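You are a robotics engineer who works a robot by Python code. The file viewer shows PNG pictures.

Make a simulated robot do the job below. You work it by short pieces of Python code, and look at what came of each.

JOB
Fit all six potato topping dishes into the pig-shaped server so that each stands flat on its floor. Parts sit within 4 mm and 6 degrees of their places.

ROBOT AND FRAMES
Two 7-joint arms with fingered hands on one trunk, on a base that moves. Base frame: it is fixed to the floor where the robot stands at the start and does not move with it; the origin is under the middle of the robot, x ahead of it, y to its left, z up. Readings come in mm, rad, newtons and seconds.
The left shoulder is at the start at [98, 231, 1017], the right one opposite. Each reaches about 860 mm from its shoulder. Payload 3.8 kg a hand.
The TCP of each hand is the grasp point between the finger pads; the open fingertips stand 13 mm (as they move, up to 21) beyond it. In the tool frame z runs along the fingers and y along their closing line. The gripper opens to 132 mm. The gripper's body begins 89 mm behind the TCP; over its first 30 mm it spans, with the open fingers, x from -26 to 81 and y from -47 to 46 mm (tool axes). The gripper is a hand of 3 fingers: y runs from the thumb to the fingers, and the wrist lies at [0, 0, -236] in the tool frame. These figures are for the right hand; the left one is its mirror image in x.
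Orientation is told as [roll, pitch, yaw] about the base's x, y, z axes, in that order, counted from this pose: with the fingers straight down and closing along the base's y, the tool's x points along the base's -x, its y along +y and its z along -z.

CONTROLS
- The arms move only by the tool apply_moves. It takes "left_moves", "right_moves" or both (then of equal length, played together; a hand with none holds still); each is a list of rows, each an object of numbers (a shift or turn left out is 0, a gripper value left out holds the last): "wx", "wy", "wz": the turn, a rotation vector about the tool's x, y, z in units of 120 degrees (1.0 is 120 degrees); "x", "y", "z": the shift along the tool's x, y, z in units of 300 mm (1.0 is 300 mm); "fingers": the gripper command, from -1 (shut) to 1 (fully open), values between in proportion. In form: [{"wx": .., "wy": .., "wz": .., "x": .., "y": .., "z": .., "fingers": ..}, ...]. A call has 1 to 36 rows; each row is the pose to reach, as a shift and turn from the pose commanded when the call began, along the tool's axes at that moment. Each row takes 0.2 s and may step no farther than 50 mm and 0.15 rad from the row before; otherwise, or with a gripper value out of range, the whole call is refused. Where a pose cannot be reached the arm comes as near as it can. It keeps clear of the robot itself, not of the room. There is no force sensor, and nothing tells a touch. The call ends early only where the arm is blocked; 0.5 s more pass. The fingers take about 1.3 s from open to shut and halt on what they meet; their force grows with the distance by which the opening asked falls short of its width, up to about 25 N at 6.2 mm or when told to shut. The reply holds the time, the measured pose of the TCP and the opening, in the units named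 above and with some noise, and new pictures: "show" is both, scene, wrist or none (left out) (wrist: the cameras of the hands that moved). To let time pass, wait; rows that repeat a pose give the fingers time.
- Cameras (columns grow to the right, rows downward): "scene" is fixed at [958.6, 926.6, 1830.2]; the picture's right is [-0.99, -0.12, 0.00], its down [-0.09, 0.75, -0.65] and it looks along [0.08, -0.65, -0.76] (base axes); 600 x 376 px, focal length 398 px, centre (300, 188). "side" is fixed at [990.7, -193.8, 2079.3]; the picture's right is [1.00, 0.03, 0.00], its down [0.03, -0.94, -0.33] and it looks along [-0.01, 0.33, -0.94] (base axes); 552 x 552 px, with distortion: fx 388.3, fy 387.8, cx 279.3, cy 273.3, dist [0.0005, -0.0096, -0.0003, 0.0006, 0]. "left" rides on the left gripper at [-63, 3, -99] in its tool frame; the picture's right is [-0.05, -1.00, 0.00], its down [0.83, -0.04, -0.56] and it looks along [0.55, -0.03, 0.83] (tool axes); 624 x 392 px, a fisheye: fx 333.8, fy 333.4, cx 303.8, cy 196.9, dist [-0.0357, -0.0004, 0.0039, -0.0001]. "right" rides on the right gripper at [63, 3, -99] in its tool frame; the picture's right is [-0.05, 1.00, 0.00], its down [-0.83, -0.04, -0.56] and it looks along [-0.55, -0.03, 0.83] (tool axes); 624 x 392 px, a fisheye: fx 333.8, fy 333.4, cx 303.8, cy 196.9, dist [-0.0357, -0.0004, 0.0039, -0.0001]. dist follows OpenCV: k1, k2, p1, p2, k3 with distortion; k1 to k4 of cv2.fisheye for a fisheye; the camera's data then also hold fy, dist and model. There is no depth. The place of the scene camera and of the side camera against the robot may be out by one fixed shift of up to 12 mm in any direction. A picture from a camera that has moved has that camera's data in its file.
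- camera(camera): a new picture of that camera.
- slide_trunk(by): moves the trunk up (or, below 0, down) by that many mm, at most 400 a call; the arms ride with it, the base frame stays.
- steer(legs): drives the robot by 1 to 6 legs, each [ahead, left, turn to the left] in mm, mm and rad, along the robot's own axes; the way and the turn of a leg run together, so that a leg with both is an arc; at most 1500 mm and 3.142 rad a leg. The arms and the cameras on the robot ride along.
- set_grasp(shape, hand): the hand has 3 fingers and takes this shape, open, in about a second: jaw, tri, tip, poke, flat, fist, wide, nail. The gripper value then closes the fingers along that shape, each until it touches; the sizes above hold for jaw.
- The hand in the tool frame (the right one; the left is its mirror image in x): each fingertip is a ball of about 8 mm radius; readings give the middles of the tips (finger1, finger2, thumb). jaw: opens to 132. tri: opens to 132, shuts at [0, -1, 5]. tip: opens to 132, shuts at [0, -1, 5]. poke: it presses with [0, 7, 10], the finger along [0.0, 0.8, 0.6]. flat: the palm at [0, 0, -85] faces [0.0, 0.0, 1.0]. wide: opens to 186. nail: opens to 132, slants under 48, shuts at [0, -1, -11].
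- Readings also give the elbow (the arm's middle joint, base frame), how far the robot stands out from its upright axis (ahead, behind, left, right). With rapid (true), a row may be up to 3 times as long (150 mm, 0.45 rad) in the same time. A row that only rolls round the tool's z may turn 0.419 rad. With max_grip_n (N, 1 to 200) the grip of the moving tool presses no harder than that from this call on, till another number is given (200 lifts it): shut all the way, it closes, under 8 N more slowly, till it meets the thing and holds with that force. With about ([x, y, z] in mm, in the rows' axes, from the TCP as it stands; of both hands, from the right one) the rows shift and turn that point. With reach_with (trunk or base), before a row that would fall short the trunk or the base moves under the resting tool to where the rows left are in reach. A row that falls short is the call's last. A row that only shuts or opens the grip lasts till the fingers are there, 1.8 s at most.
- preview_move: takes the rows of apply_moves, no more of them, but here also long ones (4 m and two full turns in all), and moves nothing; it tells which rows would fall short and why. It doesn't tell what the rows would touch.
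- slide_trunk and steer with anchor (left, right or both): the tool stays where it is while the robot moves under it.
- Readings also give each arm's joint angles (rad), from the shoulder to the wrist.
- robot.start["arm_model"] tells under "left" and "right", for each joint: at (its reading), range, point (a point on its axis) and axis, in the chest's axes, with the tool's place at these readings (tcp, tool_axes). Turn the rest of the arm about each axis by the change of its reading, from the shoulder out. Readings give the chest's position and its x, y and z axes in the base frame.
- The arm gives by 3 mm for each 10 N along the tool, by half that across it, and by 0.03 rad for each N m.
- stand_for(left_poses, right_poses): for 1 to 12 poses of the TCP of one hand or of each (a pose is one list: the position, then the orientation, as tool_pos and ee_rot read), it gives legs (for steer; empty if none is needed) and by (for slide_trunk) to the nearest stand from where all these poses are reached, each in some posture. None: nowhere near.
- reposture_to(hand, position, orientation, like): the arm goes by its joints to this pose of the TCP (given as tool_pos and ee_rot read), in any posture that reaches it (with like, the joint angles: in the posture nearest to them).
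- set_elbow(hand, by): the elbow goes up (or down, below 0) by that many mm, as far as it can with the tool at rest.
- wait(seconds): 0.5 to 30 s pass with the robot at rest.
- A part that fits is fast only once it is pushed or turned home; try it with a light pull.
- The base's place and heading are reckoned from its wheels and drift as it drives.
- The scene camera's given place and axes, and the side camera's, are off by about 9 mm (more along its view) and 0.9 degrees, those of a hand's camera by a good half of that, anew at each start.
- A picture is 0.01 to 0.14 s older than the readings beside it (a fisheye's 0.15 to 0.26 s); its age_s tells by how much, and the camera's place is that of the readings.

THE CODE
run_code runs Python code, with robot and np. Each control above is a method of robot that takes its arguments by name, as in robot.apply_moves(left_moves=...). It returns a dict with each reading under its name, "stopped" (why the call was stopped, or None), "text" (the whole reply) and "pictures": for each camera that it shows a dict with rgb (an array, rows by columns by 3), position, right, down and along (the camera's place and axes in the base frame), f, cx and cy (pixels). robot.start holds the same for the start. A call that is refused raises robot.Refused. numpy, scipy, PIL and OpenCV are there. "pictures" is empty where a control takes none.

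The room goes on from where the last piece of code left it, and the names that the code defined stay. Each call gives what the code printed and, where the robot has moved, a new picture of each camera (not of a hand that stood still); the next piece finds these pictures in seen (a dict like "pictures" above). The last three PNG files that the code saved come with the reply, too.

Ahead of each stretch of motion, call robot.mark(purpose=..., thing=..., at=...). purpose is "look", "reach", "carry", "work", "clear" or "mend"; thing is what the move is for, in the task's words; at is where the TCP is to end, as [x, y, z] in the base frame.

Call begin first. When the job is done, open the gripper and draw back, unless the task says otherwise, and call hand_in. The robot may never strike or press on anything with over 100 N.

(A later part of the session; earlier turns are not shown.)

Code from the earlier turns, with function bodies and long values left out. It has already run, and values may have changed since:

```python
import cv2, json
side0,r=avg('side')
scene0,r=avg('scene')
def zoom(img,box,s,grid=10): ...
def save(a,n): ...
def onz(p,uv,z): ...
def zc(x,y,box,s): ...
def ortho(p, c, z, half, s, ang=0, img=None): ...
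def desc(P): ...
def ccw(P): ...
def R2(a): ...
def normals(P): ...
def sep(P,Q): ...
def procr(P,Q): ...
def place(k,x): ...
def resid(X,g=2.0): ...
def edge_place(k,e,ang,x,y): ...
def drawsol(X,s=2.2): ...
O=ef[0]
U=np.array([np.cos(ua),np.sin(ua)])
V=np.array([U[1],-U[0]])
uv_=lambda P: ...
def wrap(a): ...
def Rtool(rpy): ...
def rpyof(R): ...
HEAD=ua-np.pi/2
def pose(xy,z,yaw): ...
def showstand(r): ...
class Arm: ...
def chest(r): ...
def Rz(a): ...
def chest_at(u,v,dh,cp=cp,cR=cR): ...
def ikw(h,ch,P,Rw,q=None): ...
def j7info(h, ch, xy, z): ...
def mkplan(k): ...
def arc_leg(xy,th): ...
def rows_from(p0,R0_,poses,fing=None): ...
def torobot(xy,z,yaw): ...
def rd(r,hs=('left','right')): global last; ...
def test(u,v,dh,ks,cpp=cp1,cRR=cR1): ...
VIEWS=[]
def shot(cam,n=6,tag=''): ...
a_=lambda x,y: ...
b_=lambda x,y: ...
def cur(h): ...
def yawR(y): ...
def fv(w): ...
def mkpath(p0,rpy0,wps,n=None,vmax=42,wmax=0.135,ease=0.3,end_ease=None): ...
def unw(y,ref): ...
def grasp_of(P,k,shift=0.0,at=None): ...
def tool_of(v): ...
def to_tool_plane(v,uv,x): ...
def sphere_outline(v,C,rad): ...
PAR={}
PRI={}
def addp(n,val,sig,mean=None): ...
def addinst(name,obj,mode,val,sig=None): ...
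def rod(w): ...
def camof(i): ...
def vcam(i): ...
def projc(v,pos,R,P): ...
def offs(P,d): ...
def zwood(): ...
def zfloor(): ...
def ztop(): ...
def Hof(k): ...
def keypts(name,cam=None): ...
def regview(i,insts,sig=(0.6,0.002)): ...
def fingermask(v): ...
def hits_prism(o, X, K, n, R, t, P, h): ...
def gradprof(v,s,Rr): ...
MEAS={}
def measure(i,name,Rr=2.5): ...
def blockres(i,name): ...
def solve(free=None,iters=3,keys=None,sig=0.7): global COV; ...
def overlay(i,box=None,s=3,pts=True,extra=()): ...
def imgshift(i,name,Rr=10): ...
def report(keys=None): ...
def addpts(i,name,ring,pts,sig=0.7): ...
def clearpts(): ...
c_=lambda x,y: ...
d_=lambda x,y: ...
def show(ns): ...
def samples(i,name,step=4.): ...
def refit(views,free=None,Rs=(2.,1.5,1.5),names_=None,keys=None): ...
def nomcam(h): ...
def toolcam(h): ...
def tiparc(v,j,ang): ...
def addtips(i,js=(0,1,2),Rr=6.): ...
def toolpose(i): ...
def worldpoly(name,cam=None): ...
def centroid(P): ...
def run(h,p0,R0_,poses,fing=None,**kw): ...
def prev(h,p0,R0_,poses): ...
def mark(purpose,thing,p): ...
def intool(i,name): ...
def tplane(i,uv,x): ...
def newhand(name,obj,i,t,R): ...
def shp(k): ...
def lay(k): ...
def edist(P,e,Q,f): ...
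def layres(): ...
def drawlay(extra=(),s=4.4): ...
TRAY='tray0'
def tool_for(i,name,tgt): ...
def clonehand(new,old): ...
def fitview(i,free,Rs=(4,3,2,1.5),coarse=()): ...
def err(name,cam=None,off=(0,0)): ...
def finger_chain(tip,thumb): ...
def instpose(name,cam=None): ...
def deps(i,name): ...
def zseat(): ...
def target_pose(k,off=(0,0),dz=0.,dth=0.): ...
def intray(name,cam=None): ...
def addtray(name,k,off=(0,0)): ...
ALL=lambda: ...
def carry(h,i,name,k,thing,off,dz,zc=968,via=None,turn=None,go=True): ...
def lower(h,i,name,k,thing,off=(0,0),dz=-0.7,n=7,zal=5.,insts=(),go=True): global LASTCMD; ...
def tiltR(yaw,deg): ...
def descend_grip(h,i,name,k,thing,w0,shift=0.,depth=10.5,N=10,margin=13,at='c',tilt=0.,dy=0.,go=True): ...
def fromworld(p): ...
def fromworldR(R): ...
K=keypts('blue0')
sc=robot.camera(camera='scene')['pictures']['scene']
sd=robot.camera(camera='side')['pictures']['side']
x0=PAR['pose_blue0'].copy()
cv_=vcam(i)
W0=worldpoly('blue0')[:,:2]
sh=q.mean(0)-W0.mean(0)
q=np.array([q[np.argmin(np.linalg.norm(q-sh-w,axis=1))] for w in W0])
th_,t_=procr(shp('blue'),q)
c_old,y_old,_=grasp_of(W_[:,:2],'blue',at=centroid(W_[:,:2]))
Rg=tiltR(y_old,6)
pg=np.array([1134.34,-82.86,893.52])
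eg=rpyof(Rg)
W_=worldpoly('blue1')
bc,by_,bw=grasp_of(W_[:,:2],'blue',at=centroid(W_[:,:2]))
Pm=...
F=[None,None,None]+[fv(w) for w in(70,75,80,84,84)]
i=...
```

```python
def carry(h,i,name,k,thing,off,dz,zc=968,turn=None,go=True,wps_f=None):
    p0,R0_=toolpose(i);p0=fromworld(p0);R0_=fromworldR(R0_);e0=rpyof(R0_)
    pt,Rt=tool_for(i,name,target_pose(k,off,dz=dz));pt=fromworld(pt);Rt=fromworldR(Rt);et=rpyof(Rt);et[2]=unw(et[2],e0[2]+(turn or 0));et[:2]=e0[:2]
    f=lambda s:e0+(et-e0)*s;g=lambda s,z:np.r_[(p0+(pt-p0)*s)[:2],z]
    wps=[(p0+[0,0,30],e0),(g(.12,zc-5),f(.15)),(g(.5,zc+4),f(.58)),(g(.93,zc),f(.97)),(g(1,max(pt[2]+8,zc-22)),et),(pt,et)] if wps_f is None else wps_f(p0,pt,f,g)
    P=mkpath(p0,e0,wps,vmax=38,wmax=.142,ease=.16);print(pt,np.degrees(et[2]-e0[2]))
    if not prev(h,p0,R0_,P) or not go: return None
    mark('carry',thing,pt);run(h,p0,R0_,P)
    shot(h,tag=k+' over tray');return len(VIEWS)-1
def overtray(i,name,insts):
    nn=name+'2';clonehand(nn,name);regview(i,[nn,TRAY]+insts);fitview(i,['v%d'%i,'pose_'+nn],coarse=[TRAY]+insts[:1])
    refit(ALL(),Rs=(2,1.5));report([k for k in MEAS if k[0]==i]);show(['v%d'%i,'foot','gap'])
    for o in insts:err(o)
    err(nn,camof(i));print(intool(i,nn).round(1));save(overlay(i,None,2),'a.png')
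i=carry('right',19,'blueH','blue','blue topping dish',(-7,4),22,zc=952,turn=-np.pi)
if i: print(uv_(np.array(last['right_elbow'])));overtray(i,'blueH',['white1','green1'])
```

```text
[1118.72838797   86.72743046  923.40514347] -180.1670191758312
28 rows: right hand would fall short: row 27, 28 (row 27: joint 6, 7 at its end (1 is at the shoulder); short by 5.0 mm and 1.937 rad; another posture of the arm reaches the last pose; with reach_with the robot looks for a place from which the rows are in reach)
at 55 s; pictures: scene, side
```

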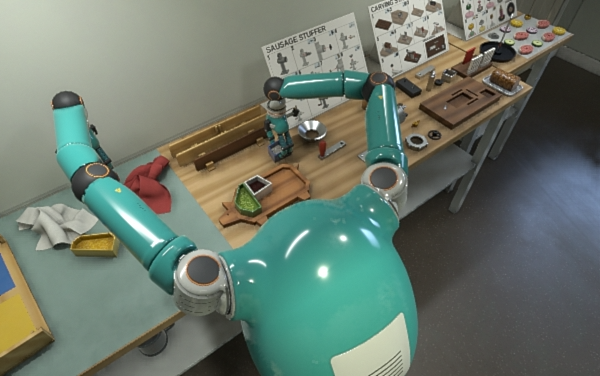

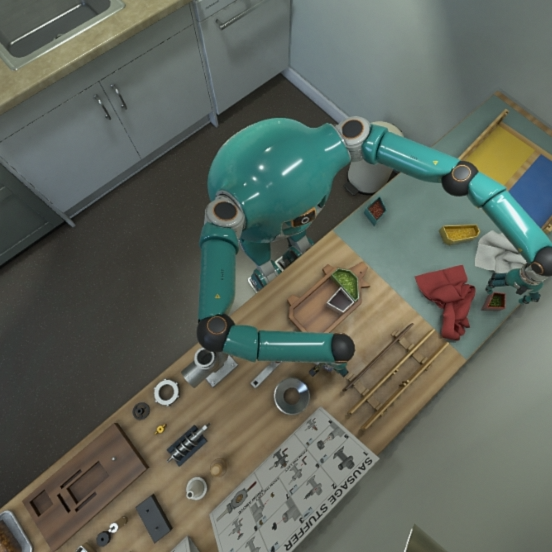

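```python
def wf(p0,pt,f,g):
    zc=952;k=178/180.2
    return [(p0+[0,0,30],f(0)),(g(.12,zc-5),f(.15)),(g(.5,zc+4),f(.58)),(g(.93,zc),f(.96)),(g(1,pt[2]+8),f(k)),(pt,f(k))]
i=carry('right',19,'blueH','blue','blue topping dish',(-7,4),22,turn=-np.pi,wps_f=wf)
if i: print(uv_(np.array(last['right_elbow'])));overtray(i,'blueH',['white1','green1'])
```

```text
[1118.72838797   86.72743046  923.40514347] -180.1670191758312
27 rows: every row is in reach
stopped None t 61.3
right [1118.6, 87.0, 923.4] [-0.001, 0.003, -2.348] w 49.1 q [2.33, 1.119, -1.751, 2.061, 1.89, -1.26, 1.182] elb [842.7, -0.2, 1241.2]
base [952.4, 499.0, -0.915] chest [974.3, 471.8, 1098.1] trunk [-397.0, 85.0]
[[12.3, 32.8, 4.4], [-11.9, 32.8, 6.0], [-0.2, -32.9, 4.9]]
view 20 right blue over tray [1165.2  128.  1020.8] [0. 0. 0.] [0. 0. 0.]
[[-503.   70.]]
shift tray0 (np.float64(0.5), np.float64(-1.5)); shift white1 (np.float64(0.0), np.float64(1.5)); (20, 'blueH2') 244 med 0.23 in 0.93 | (20, 'tray0') 201 med 0.45 in 0.68 | (20, 'white1') 150 med 0.29 in 0.89 | 
(20, 'tray0') 201 med 0.35 in 0.84 | (20, 'white1') 150 med 0.26 in 0.99 | (20, 'blueH2') 244 med 0.23 in 0.92 | 
v20 [ 0.0981 -0.1083  0.2139  0.0006  0.0013  0.0003] +- [0.448 0.458 0.402 0.002 0.002 0.002]
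foot [4.4] +- [0.313]
gap [2.2  2.45] +- [0.318 0.231]
white1 off [-0.63  0.98] deg 0.19 corner z [0. 0. 0. 0.]
green1 off [1.14 0.11] deg 0.13 corner z [0. 0. 0. 0. 0. 0.]
blueH2 off [-6.91  3.03] deg 1.91 corner z [20.6 21.5 21.  19.9]
[[ 36.1  27.4  -4.7]
 [ 19.3 -28.3  -5.6]
 [-26.1 -24.2  -5.3]
 [-35.3  26.7  -4.4]]
at 61 s; pictures: scene, right, side, a.png
```

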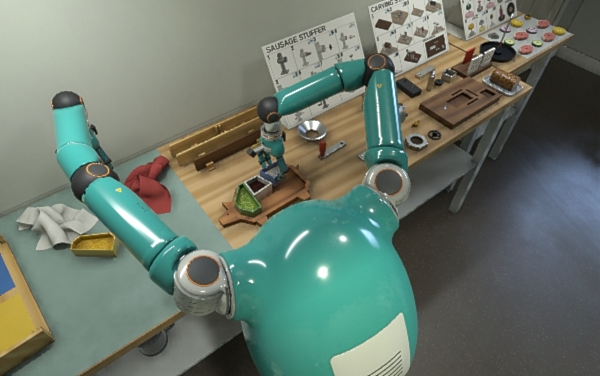

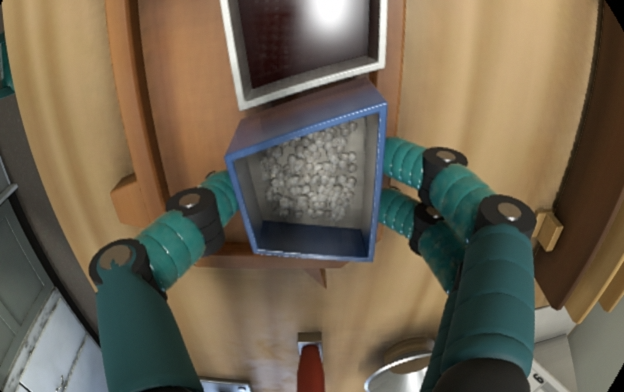

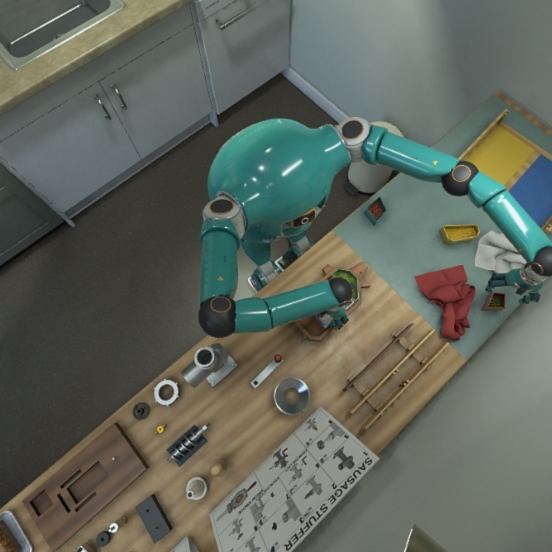

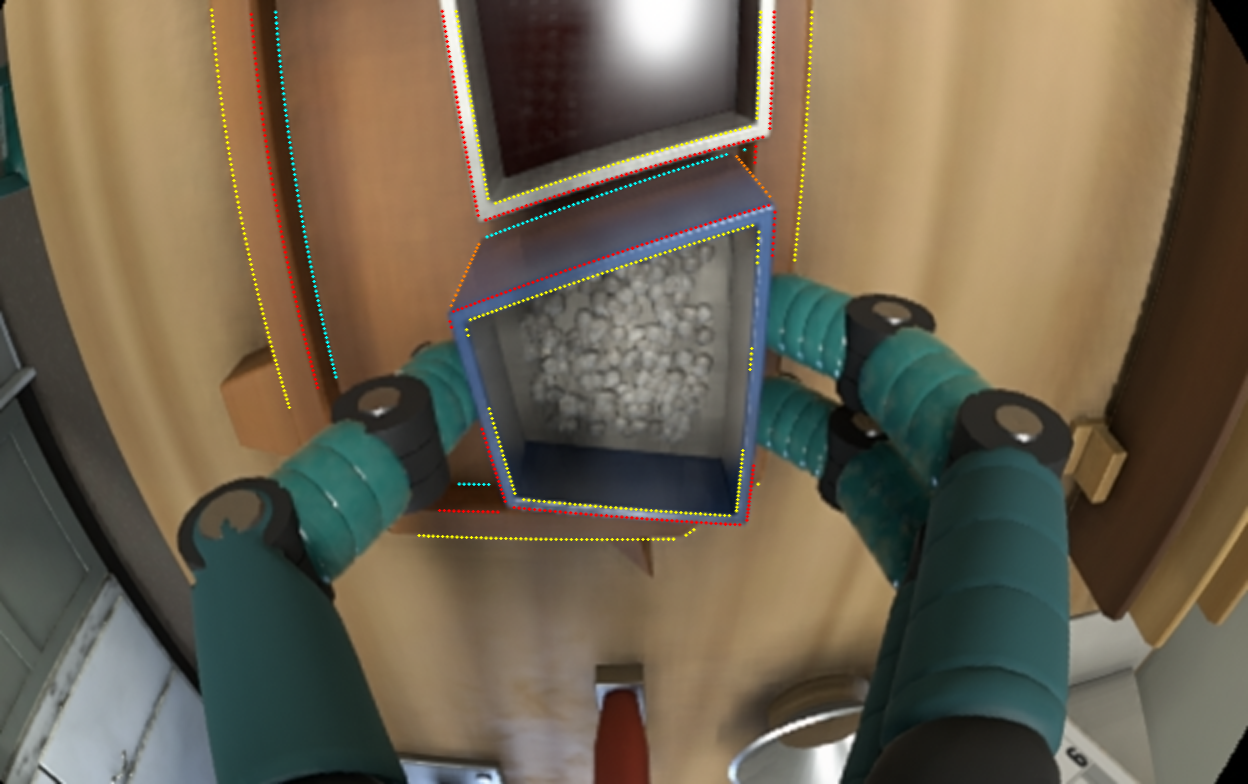

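```python
j=lower('right',20,'blueH2','blue','blue topping dish',off=(0.1,-0.4),insts=['white1','green1'])
```

```text
blueH2 off [-7.01  3.43] deg 1.91 corner z [20.6 21.5 21.  19.9]
move [  7.5   2.2 -21.5] [ 0.018 -0.005 -2.381]
7 rows: every row is in reach
stopped None t 62.9
right [1126.2, 89.8, 903.6] [0.018, -0.009, -2.379] w 49.0 q [2.337, 1.073, -1.794, 2.063, 1.845, -1.213, 1.255] elb [858.3, -0.9, 1235.7]
base [952.4, 499.0, -0.915] chest [973.9, 470.9, 1095.9] trunk [-397.0, 85.0]
[[12.3, 32.8, 4.4], [-11.9, 32.8, 6.0], [-0.2, -32.9, 4.9]]
view 21 right blue down [1173.1  132.9 1002.5] [0. 0. 0.] [0. 0. 0.]
shift tray0 (np.float64(-7.0), np.float64(4.0)); (21, 'blueH2d') 153 med 0.21 in 0.94 | (21, 'tray0') 303 med 0.33 in 0.85 | (21, 'white1') 202 med 0.35 in 0.99 | 
v21 [ 9.415e-01 -1.372e+00 -3.478e+00 -3.100e-03 -1.100e-03  4.000e-04] +- [0.078 0.084 0.084 0.001 0.001 0.001]
blueH2d off [ 0.55 -0.61] deg 0.11 corner z [-0.9 -0.2  0.2 -0.1]
[[ 36.   27.5  -4.3]
 [ 19.2 -28.2  -5.9]
 [-26.2 -24.2  -5.8]
 [-35.5  26.7  -4.4]] tool-cmd [0.5 0.3 0.3]
at 63 s; pictures: scene, right, side, a.png
```

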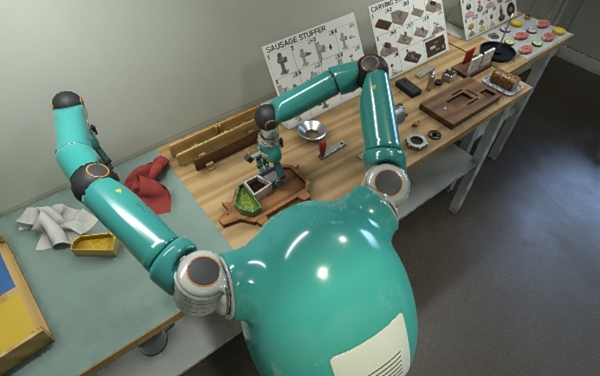

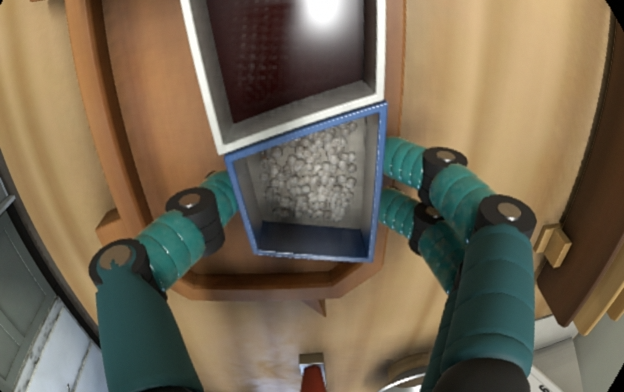

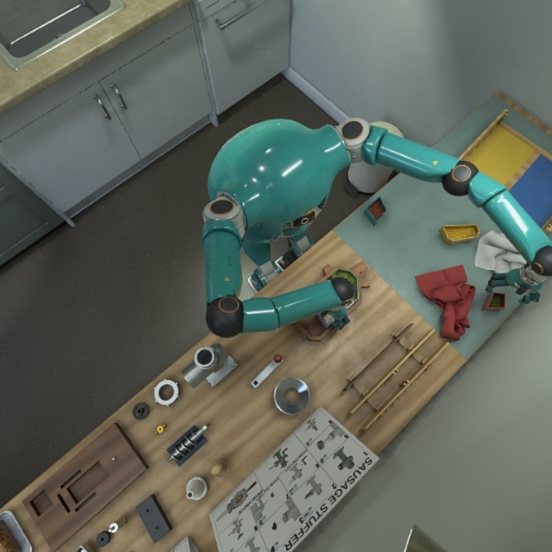

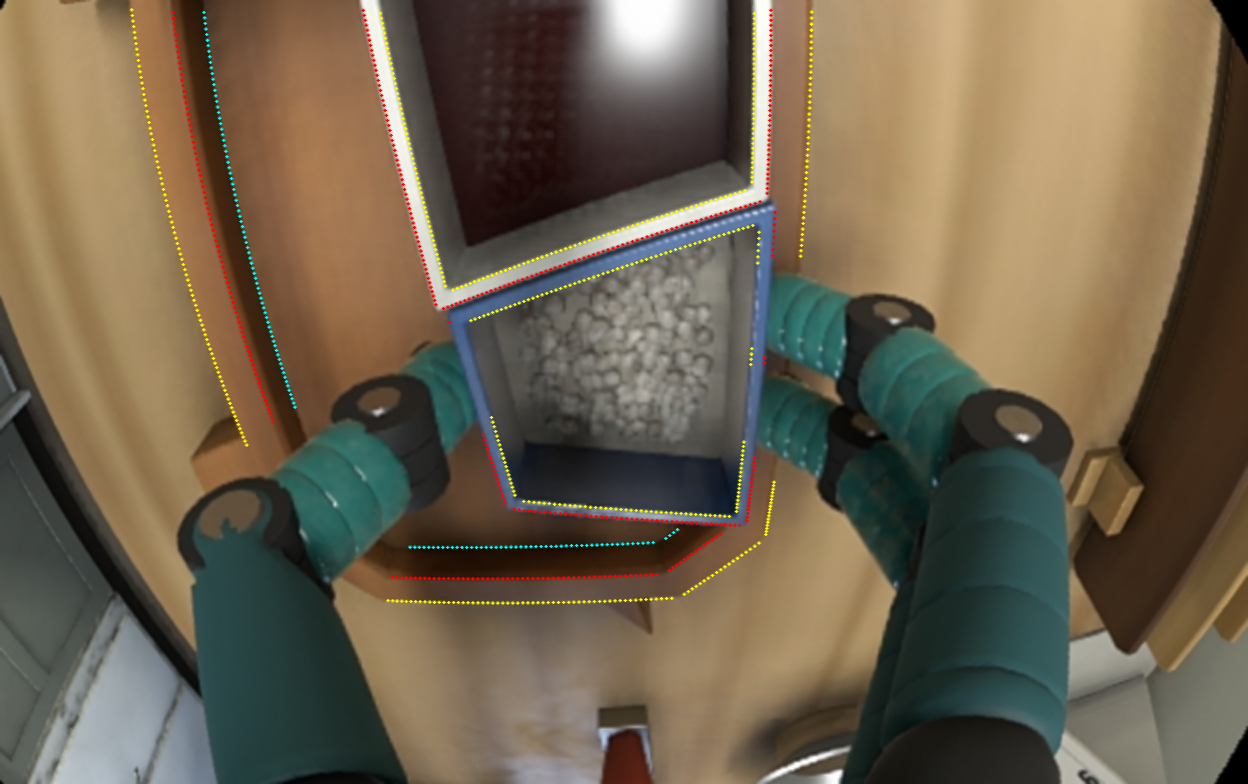

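```python
for i_ in(13,14,21): PRI['v%d'%i_][1][:]=[1.5]*3+[.003]*3
_regview=regview
def regview(i,insts,sig=(1.0,0.0025)): _regview(i,insts,sig)
refit(ALL(),Rs=(1.5,));err('blueH2d',camof(21));err('white1')
t,Rd=instpose('blueH2d',camof(21));addinst('blue2','blue','tray',[t[0],t[1],np.arctan2(Rd[1,0],Rd[0,0])],[2,2,.03])
p1,R1=toolpose(21);e1=rpyof(R1);pk=np.r_[O-470*U+225*V,1150];ek=np.array([0,0,unw(HEAD-.1,e1[2])])
P=mkpath(p1,e1,[(p1+[0,0,35],e1),(np.r_[p1[:2]*.75+pk[:2]*.25,1040],e1*.7+ek*.3),(pk,ek)],ease=.25)
if prev('right',p1,R1,P):
    mark('clear','blue topping dish',pk)
    r=run('right',p1,R1,[(p1,R1)]+P,[fv(68)]+[fv(68)]*3+[fv(w) for w in np.linspace(72,100,len(P)-3)])
    print(uv_(np.array(last['right_elbow'])))
    shot('left',tag='hover red 2');i=len(VIEWS)-1;regview(i,['red0']);fitview(i,['v%d'%i],coarse=['red0']);show(['v%d'%i])
```

```text
blueH2d off [ 0.37 -0.58] deg 0.16 corner z [-1.  -0.4  0.  -0.3]
white1 off [-0.79  1.02] deg 0.23 corner z [0. 0. 0. 0.]
16 rows: every row is in reach
stopped None t 67.6
right [971.4, -89.0, 1149.6] [0.006, 0.0, -0.913] w 99.5 q [2.443, 1.484, -1.456, 1.482, 1.988, -1.984, -0.976] elb [725.1, 18.2, 1255.7]
base [952.4, 498.9, -0.915] chest [974.1, 471.8, 1096.8] trunk [-397.0, 85.0]
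[[11.8, 57.9, 5.5], [-11.6, 57.8, 5.9], [-0.1, -58.9, 3.2]]
[[-575.  -24.]]
view 22 left hover red 2 [1672.1  211.5 1058.2] [0. 0. 0.] [0. 0. 0.]
shift red0 (np.float64(-1.0), np.float64(2.0)); (22, 'red0') 175 med 0.12 in 0.97 | 
v22 [ 6.532e-01  3.243e-01 -7.896e-01  3.000e-04 -1.000e-03  8.000e-04] +- [0.377 0.331 0.286 0.002 0.002 0.002]
at 68 s; pictures: scene, right, side
```

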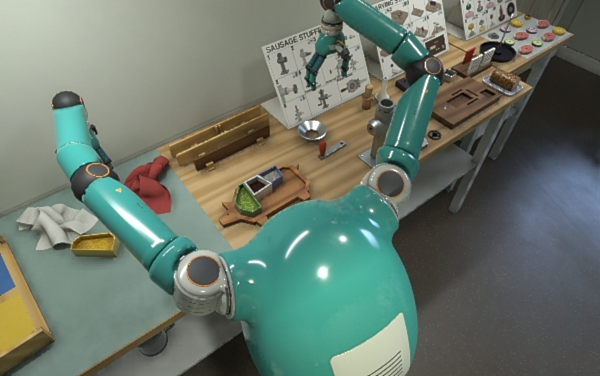

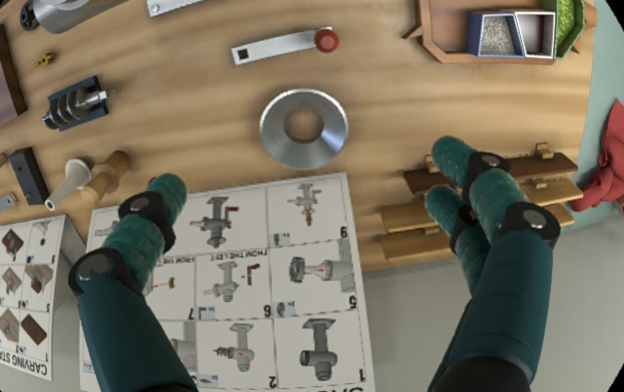

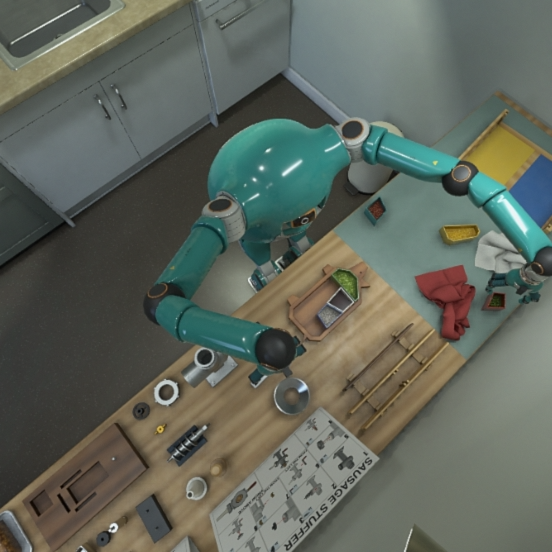

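```python
print('cloth',uv_(onz(vcam(22),[(190,115),(163,70),(238,256),(215,220)],880)))
j=descend_grip('left',22,'red0','red','red topping dish',72,shift=-4,depth=12,margin=20,tilt=8)
```

```text
cloth [[173. 471.]
 [194. 449.]
 [ 77. 526.]
 [105. 502.]]
grasp [1665.59456398  148.27751156  893.0627432 ] 59.53562828910863 45.409670357046444
6 rows: every row is in reach
stopped None t 69.2
left [1664.4, 147.4, 892.8] [-0.145, -0.004, 1.036] w 65.2 q [2.023, 0.895, -1.768, 0.63, -1.211, 1.34, 0.52] elb [1461.8, 406.4, 1147.2]
base [952.4, 499.0, -0.915] chest [974.1, 471.9, 1096.8] trunk [-397.0, 85.0]
[[-11.9, 40.8, 5.0], [12.1, 40.8, 4.9], [0.0, -42.0, 4.0]]
stopped None t 70.7
left [1664.4, 147.4, 892.6] [-0.142, -0.003, 1.034] w 43.1 q [2.023, 0.895, -1.768, 0.63, -1.211, 1.34, 0.518] elb [1461.8, 406.4, 1147.2]
base [952.4, 498.9, -0.915] chest [974.2, 471.9, 1096.8] trunk [-397.0, 85.0]
[[-12.5, 29.8, 5.1], [11.1, 29.2, 5.1], [-0.1, -29.6, 3.7]]
view 23 left gripped red [1681.4  211.4  990. ] [0. 0. 0.] [0. 0. 0.]
shift redH (np.float64(-2.0), np.float64(0.0)); (23, 'redH') 234 med 0.14 in 0.88 | 
[[ 42.7  21.3 -10. ]
 [ 15.3 -29.   -2.8]
 [-31.5 -13.4  -4.7]
 [-17.1  20.7  -9.5]] [900.  900.1 899.8 899.7]
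at 71 s; pictures: scene, left, side, a.png
```

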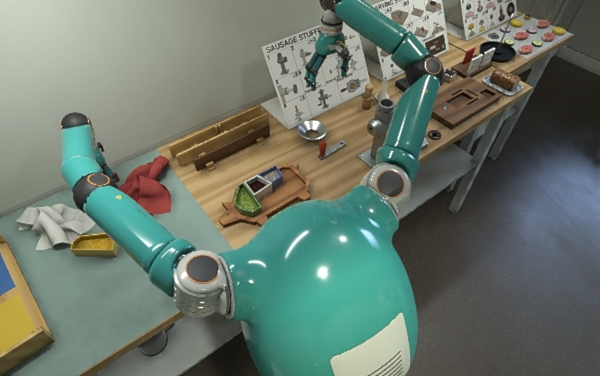

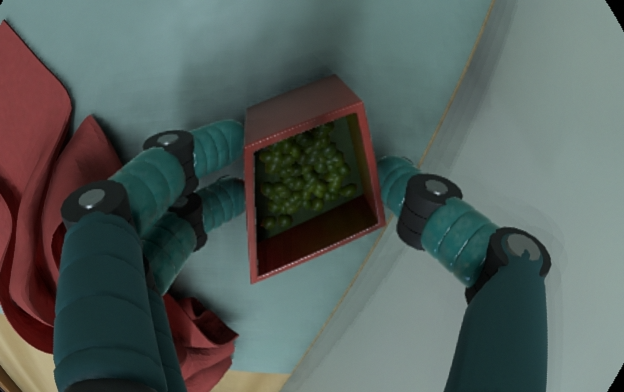

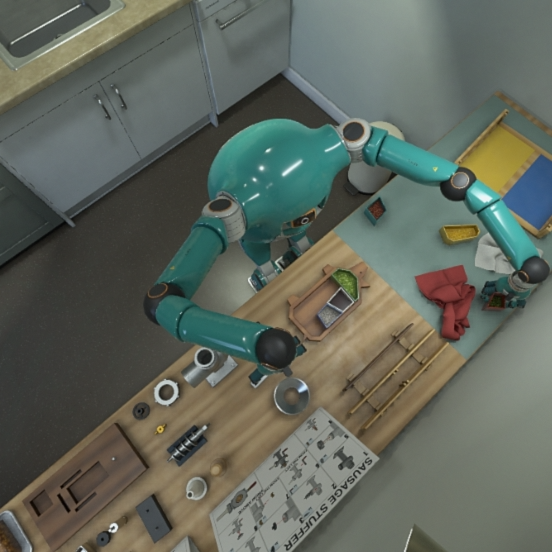

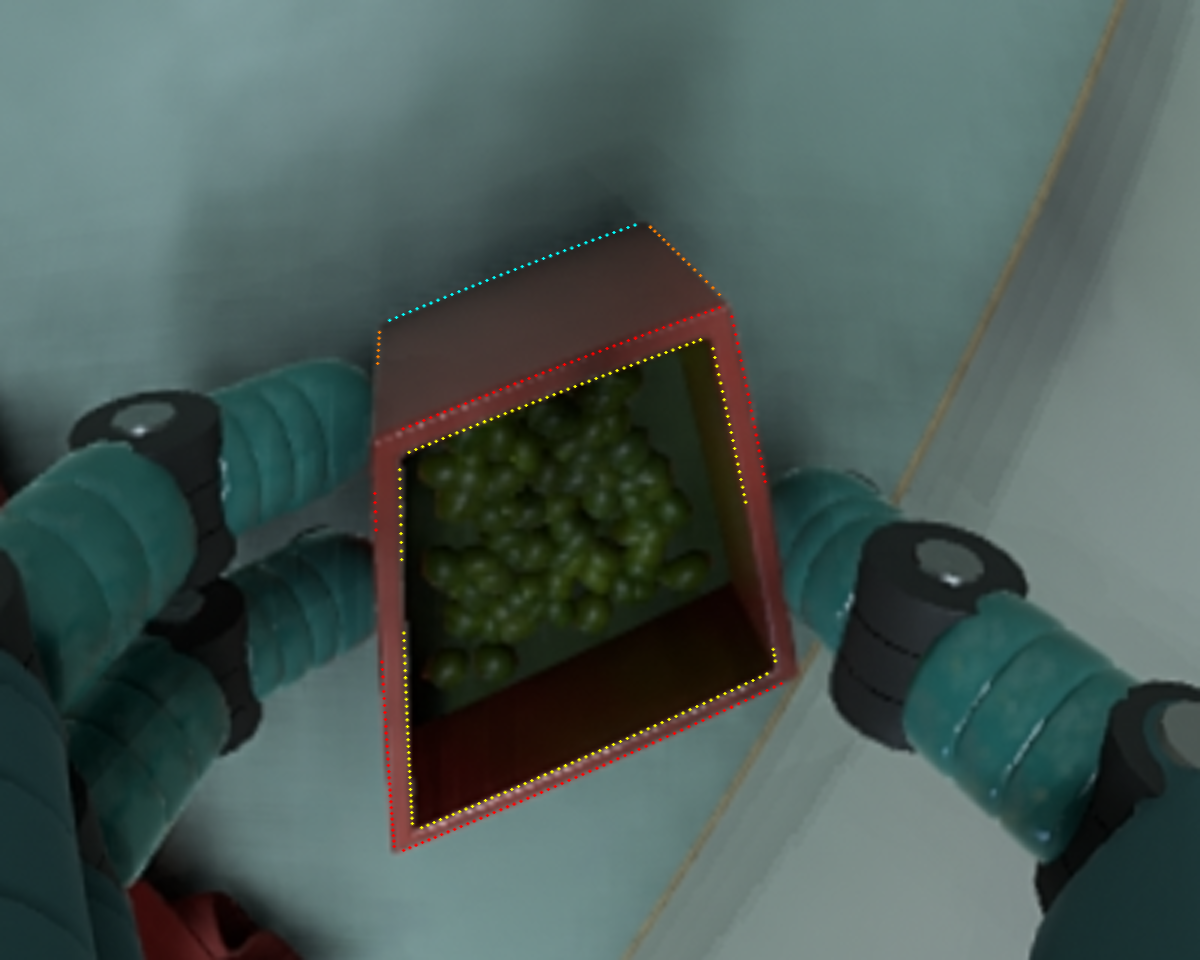

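```python
refit(ALL(),Rs=(1.5,));print(*desc(shp('red')))
def wf(p0,pt,f,g):
    zc=975
    return [(p0+[0,0,30],f(0)),(g(.03,zc-18),f(.02)),(g(.16,zc+3),f(.15)),(g(.5,zc+4),f(.58)),(g(.93,zc-8),f(.97)),(g(1,pt[2]+14),f(1)),(pt,f(1))]
carry('left',23,'redH','red','red topping dish',(-27,4),24,wps_f=wf,go=False)
p0,R0_=toolpose(23)
pt,Rt=tool_for(23,'redH',target_pose('red',(-27,0)))
ph_,Rh=tool_for(23,'redH',target_pose('red',(-27,4),24))
pm,Rm=(p0+ph_)/2+[0,0,70],Rtool(rpyof(R0_)+[0,0,.45])
Rp=Rt@rod([np.radians(14),0,0]);pp=pt+Rt@[0,30,5]-Rp@[0,34,5]
t=robot.preview_move(left_moves=rows_from(p0,R0_,[(p0+[0,0,60],R0_),(pm,Rm),(ph_,Rh),(pt,Rt),(pp,Rp),(pp+np.r_[27*U,0],Rp)]))['text'];print(t)
ch=chest(last);q=np.array(last['left_joint angles'])
for p,R in [(p0+[0,0,60],R0_),(pm,Rm),(ph_,Rh),(pt,Rt),(pp,Rp),(pp+np.r_[27*U,0],Rp)]:
    q,e,er=ikw('left',ch,p,R,q);print(q.round(2),round(e,1),round(er,3))
```

```text
c [-0. -0.] L [57.8 49.4 37.3 59.9] ang [ 61. 100.  86. 113.] area 2432
[1112.70376402  167.8193544   924.30510496] 51.0785750727049
20 rows: every row is in reach
every row is in reach
left fingertips at the last pose, as now bent (base frame): [[1105.0, 186.0, 893.0], [1114.0, 164.0, 893.0], [1162.0, 194.0, 916.0]]
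[ 2.11  0.88 -1.76  0.55 -1.2   1.46  0.47] 0.0 0.0
[ 2.43  1.01 -1.82  1.67 -1.22  1.4   1.9 ] 0.0 0.0
[ 2.55  0.44 -1.75  1.78 -1.07  1.25  2.95] 0.0 0.0
[ 2.51  0.42 -1.78  1.77 -1.11  1.22  2.96] 0.0 0.0
[ 2.58  0.24 -1.81  1.62 -1.06  1.42  2.95] 0.0 0.0
[ 2.59  0.32 -1.83  1.73 -1.07  1.38  2.98] 0.0 0.0
at 71 s; pictures: scene, side
```

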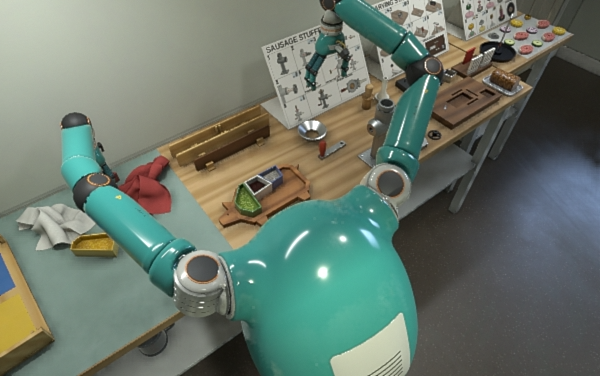

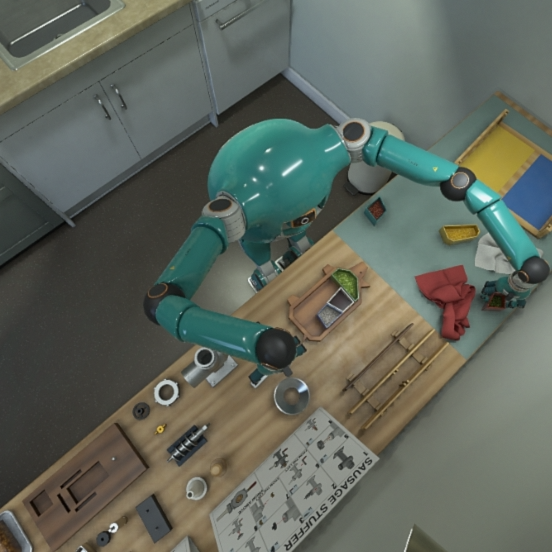

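```python
i=carry('left',23,'redH','red','red topping dish',(-27,4),24,wps_f=wf)
if i: overtray(i,'redH',['white1','blue2','green1'])
```

```text
[1112.70376402  167.8193544   924.30510496] 51.0785750727049
20 rows: every row is in reach
stopped None t 75.1
left [1110.3, 168.2, 924.4] [-0.139, -0.003, 1.929] w 42.0 q [2.564, 0.438, -1.756, 1.784, -1.066, 1.241, 2.951] elb [1296.0, 320.9, 1278.7]
base [952.4, 499.0, -0.915] chest [974.1, 471.7, 1096.3] trunk [-397.0, 85.0]
[[-12.0, 29.4, 5.1], [11.1, 29.2, 5.1], [-0.1, -29.6, 5.1]]
view 24 left red over tray [1073.9  222.1 1022.1] [0. 0. 0.] [0. 0. 0.]
shift tray0 (np.float64(0.5), np.float64(-3.0)); shift white1 (np.float64(2.0), np.float64(-2.0)); (24, 'redH2') 231 med 0.22 in 0.78 | (24, 'tray0') 207 med 0.68 in 0.40 | (24, 'white1') 64 med 0.31 in 0.77 | (24, 'blue2') 137 med 0.37 in 0.69 | (24, 'green1') 178 med 0.26 in 0.80 | 
(24, 'tray0') 209 med 0.32 in 0.86 | (24, 'white1') 65 med 0.23 in 0.95 | (24, 'redH2') 228 med 0.21 in 0.84 | (24, 'blue2') 135 med 0.18 in 0.98 | (24, 'green1') 177 med 0.18 in 0.87 | 
v24 [-5.6700e-02 -1.4158e+00  9.4700e-02  1.6000e-03 -1.5000e-03 -8.0000e-04] +- [0.445 0.447 0.408 0.002 0.002 0.001]
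foot [4.5] +- [0.238]
gap [2.3  2.32] +- [0.314 0.216]
white1 off [-0.46  1.06] deg 0.27 corner z [0. 0. 0. 0.]
blue2 off [ 0.86 -0.56] deg 0.27 corner z [-0. -0. -0. -0.]
green1 off [0.97 0.06] deg 0.12 corner z [-0. -0. -0. -0. -0. -0.]
redH2 off [-27.63   3.8 ] deg -0.74 corner z [23.9 25.9 26.1 24.8]
[[ 43.3  22.3  -9. ]
 [ 16.7 -28.7  -3.8]
 [-30.3 -13.7  -6. ]
 [-16.5  20.3  -9.5]]
at 75 s; pictures: scene, left, side, a.png
```

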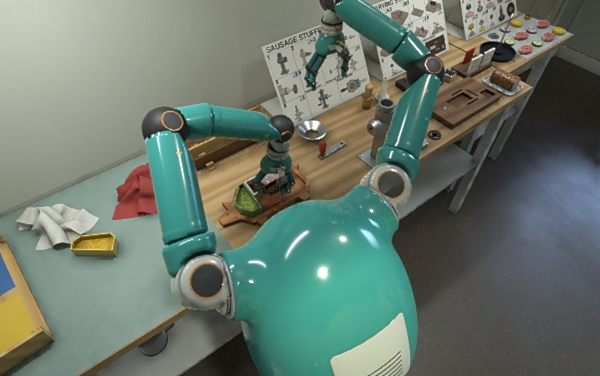

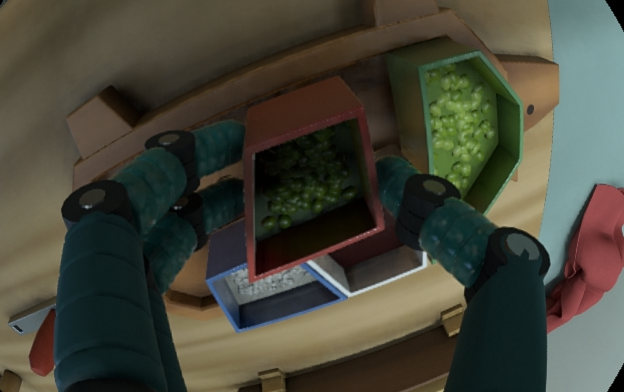

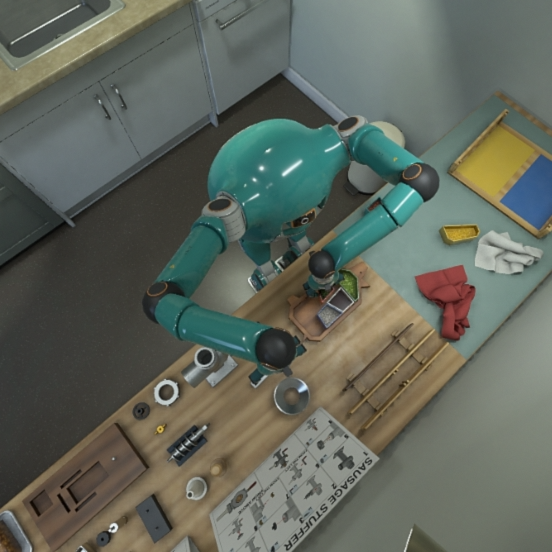

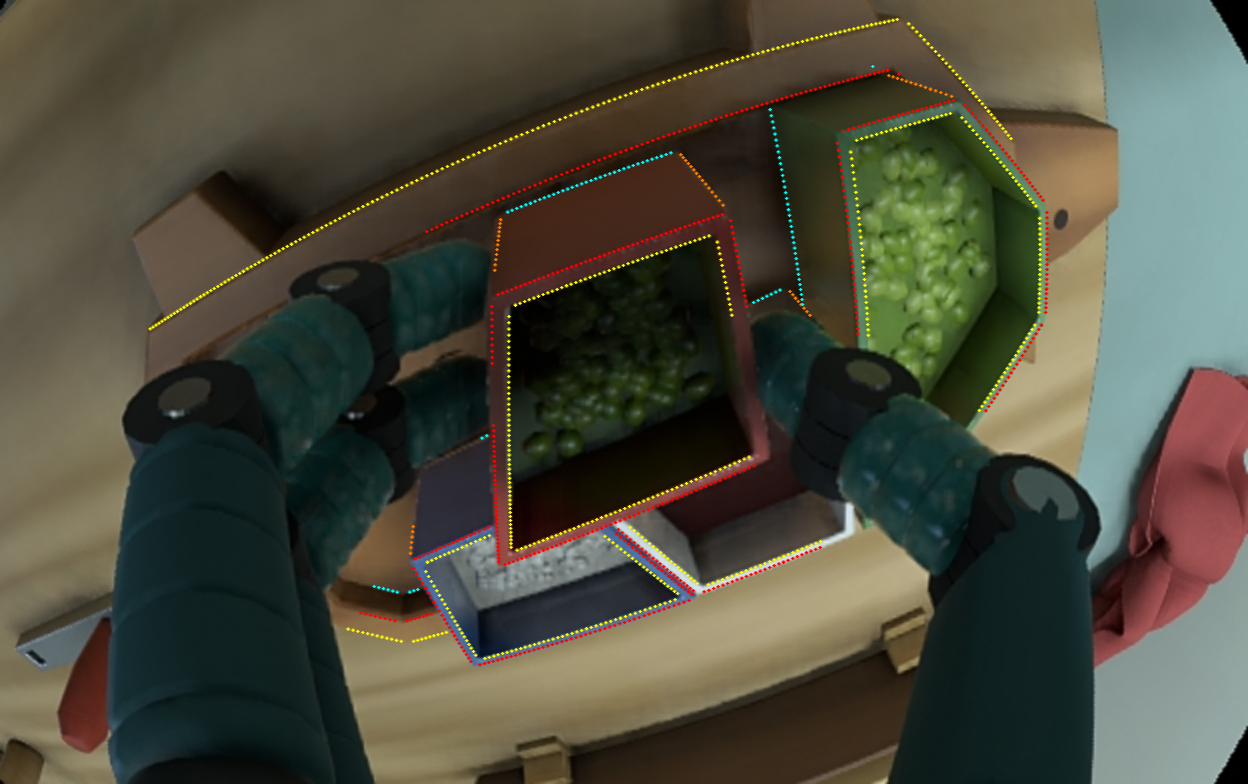

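```python
j=lower('left',24,'redH2','red','red topping dish',off=(-27,-0.4),n=8,zal=16.,insts=['white1','blue2','green1'])
```

```text
redH2 off [-0.63  4.2 ] deg -0.74 corner z [23.9 25.9 26.1 24.8]
move [  3.1  -2.8 -26. ] [-0.108  0.013  1.942]
8 rows: every row is in reach
stopped None t 77.2
left [1113.5, 164.8, 900.0] [-0.108, 0.015, 1.937] w 42.2 q [2.529, 0.436, -1.789, 1.81, -1.127, 1.166, 2.99] elb [1300.8, 320.6, 1267.0]
base [952.4, 498.9, -0.915] chest [974.2, 471.8, 1096.4] trunk [-397.0, 85.0]
[[-12.0, 29.4, 5.1], [12.6, 28.5, 4.6], [-0.1, -29.6, 5.1]]
view 25 left red down [1078.5  220.8  997.2] [0. 0. 0.] [0. 0. 0.]
shift tray0 (np.float64(1.5), np.float64(3.0)); (25, 'redH2d') 202 med 0.20 in 0.80 | (25, 'tray0') 209 med 0.46 in 0.60 | (25, 'white1') 131 med 0.24 in 0.86 | (25, 'blue2') 186 med 0.18 in 0.96 | (25, 'green1') 148 med 0.73 in 0.43 | 
v25 [-1.5275e+00 -1.3255e+00 -1.4472e+00  3.8000e-03 -3.2000e-03  2.0000e-04] +- [0.157 0.141 0.135 0.001 0.001 0.001]
redH2d off [-28.16  -0.11] deg -0.40 corner z [ 0.2  0.2 -0.2 -0.3]
[[ 43.5  22.3  -9.7]
 [ 17.1 -28.9  -4.3]
 [-30.  -14.1  -6.2]
 [-16.4  20.1  -9.9]] tool-cmd [-1.2 -0.4  0.2]
at 77 s; pictures: scene, left, side, a.png
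```

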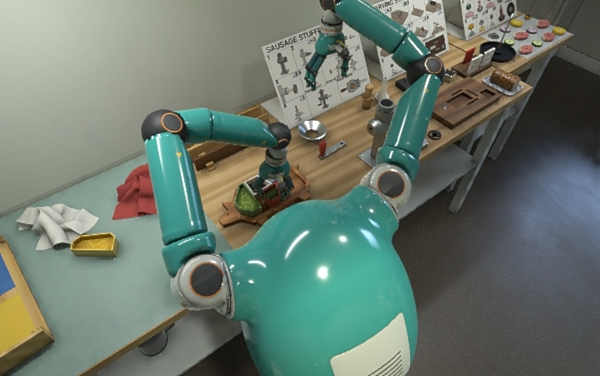

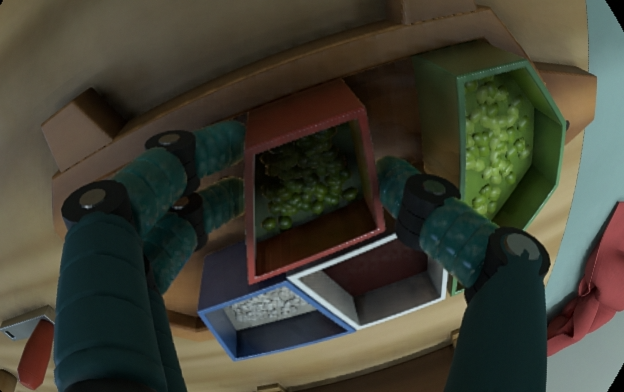

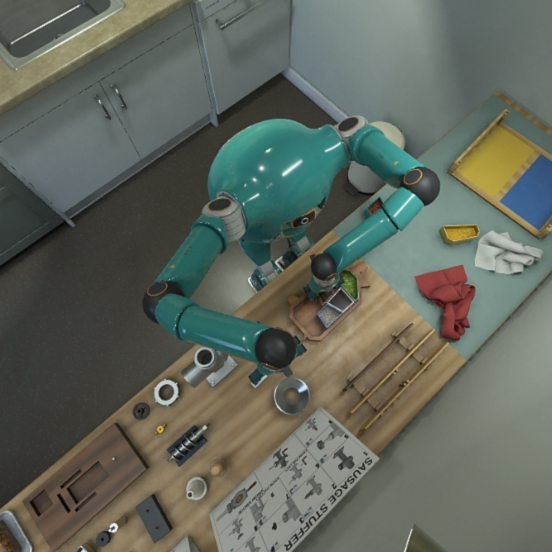

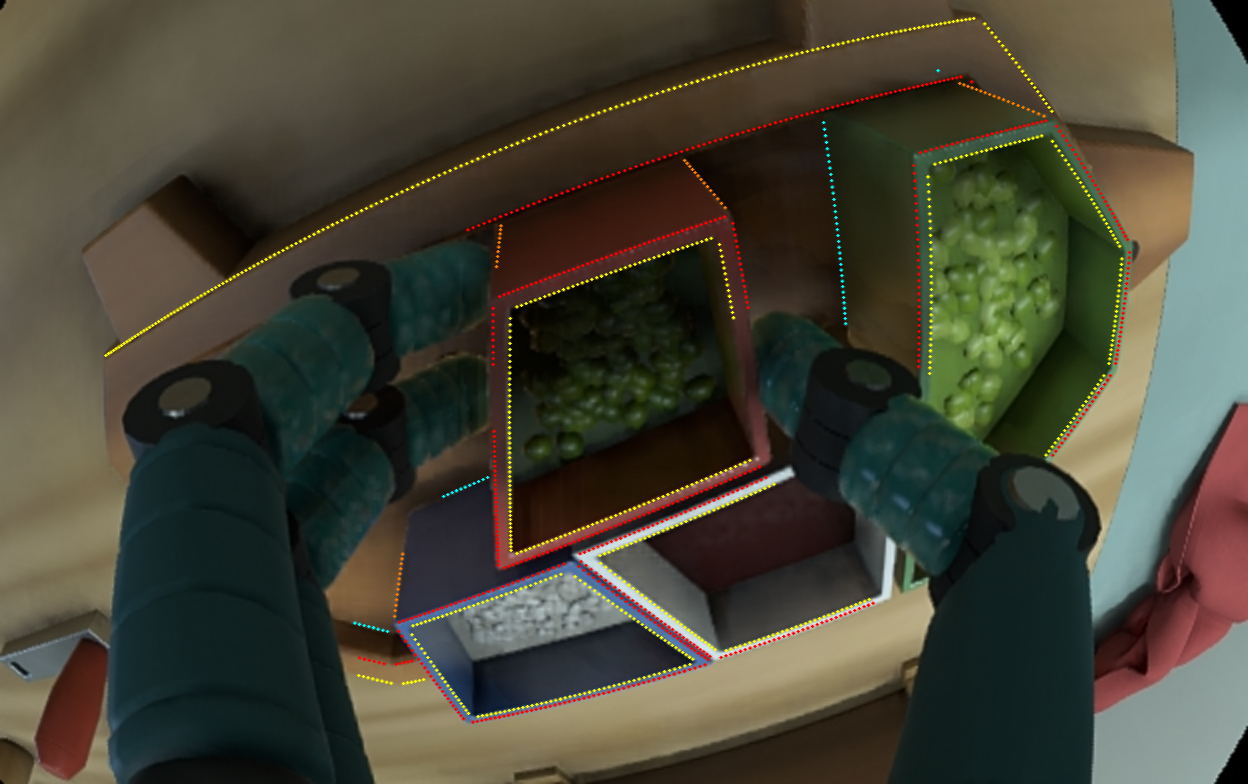

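```python
def tray2w(q,z): xt=PAR['pose_'+TRAY];return np.r_[xt[:2]+R2(xt[2])@np.asarray(q)[:2],z]
def w2tray(p): xt=PAR['pose_'+TRAY];p=np.atleast_2d(p);return np.c_[(p[:,:2]-xt[:2])@R2(xt[2]),p[:,2]-zseat()-PAR['H'][0]]
def tipmid(w): return np.array([0,w/2+8.1,5.])
def clearance(p,R,w,polys):
    """least distance of the finger links to each dish (solid prisms, tray frame)"""
    out={}
    for j,tp in enumerate([[-12,w/2+8.1,5],[12,w/2+8.1,5],[0,-w/2-9.2,4]]):
        ch=finger_chain(tp,j==2);X=np.r_[np.linspace(ch[0],ch[1],6),np.linspace(ch[1],ch[2],6)];rad=np.r_[np.linspace(8,9.5,6),np.linspace(9.5,11,6)]
        Q=w2tray(p+X@R.T)
        for k,Pp in polys.items():
            d=np.array([-cv2.pointPolygonTest(Pp.astype(np.float32),(float(q[0]),float(q[1])),True) for q in Q])
            dd=np.hypot(np.maximum(d,0),np.maximum(Q[:,2],0))-rad;key=('T' if j==2 else 'F')+k;out[key]=round(min(out.get(key,99),dd.min()),1)
    return {k:float(v) for k,v in out.items() if v<12}
def push_geom(k,e,Pnow,depth,gapmm,ymid=None):
    n=normals(Pnow)[e];a,b=Pnow[e],Pnow[(e+1)%len(Pnow)];c=centroid(Pnow)
    yy=c[1] if ymid is None else ymid;m=a+(b-a)*(yy-a[1])/(b[1]-a[1])
    xt=PAR['pose_'+TRAY];yaw=np.arctan2(n[1],n[0])+xt[2]-np.pi/2
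    return tray2w(m+n*(8+gapmm),zseat()+Hof(k)-depth),yaw
PRI['v25'][1][:]=[1.5]*3+[.003]*3;refit(ALL(),Rs=(2,1.5));report([k for k in MEAS if k[0]==25]);err('redH2d',camof(25))
p1,R1=toolpose(25);e1=rpyof(R1);Pn=intray('redH2d',camof(25))[:,:2]
polys={'red':Pn,'white':intray('white1')[:,:2],'green':intray('green1')[:,:2],'blue':intray('blue2')[:,:2]}
F0=p1+R1@tipmid(55);F1,yaw1=push_geom('red',3,Pn,17.5,2.5,ymid=30);print(w2tray(F0),w2tray(F1),yaw1,e1)
eP=rpyof(tiltR(yaw1,23.5));eP[2]=unw(eP[2],e1[2])
Pr=[(p1,R1)];Ws=[55]
for s,sh,w in((.2,0,55),(.5,0,55),(.78,.3,58.5),(.95,.75,62),(1,1,62)):
    R=Rtool(e1+(eP-e1)*s);Pr.append((F0+(F1-F0)*sh-R@tipmid(w),R));Ws.append(w)
for (p,R),w in zip(Pr,Ws):print(clearance(p,R,w,polys),w2tray(p+R@[0,-w/2-9.2,4]).round(1))
dpush=tray2w([28,0],0)-tray2w([0,0],0)
print('end',clearance(Pr[-1][0]+dpush,Pr[-1][1],62,{**polys,'red':Pn+[28,0]}))
prev('left',p1,R1,Pr+[(Pr[-1][0]+dpush,Pr[-1][1])])
```

```text
(25, 'tray0') 211 med 0.29 in 0.81 | (25, 'redH2d') 202 med 0.20 in 0.81 | (25, 'white1') 131 med 0.23 in 0.98 | (25, 'blue2') 186 med 0.18 in 0.96 | (25, 'green1') 184 med 0.23 in 0.83 | 
redH2d off [-28.09  -0.26] deg -0.42 corner z [ 0.  -0.1 -0.5 -0.4]
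[[-19.9747916   44.20868768 -16.60075501]] [[-21.52286619  34.32100091 -17.22592232]] 1.900050929222104 [-0.1095256   0.01732389  1.93857567]
{'Fred': 4.7, 'Tred': 5.5, 'Twhite': 5.0, 'Tgreen': 6.7} [[46.6 17.4 -7.7]]
{'Fred': 4.8, 'Tred': 4.7, 'Twhite': 5.7, 'Tgreen': 9.2} [[45.8 17.1 -3.4]]
{'Fred': 4.9, 'Tred': 3.4, 'Twhite': 6.5} [[44.1 16.9  2.9]]
{'Fred': 4.3, 'Tred': 7.3, 'Twhite': 5.9} [[44.6 12.7  9.7]]
{'Fred': 3.1, 'Tred': 11.4, 'Twhite': 7.0} [[45.3  7.  14.4]]
{'Fred': 2.5, 'Tred': 11.6, 'Twhite': 7.4} [[44.4  4.6 15.3]]
end {'Fred': 2.5, 'Tred': 11.6, 'Tgreen': 7.3}
7 rows: every row is in reach
at 77 s; pictures: scene, side
```

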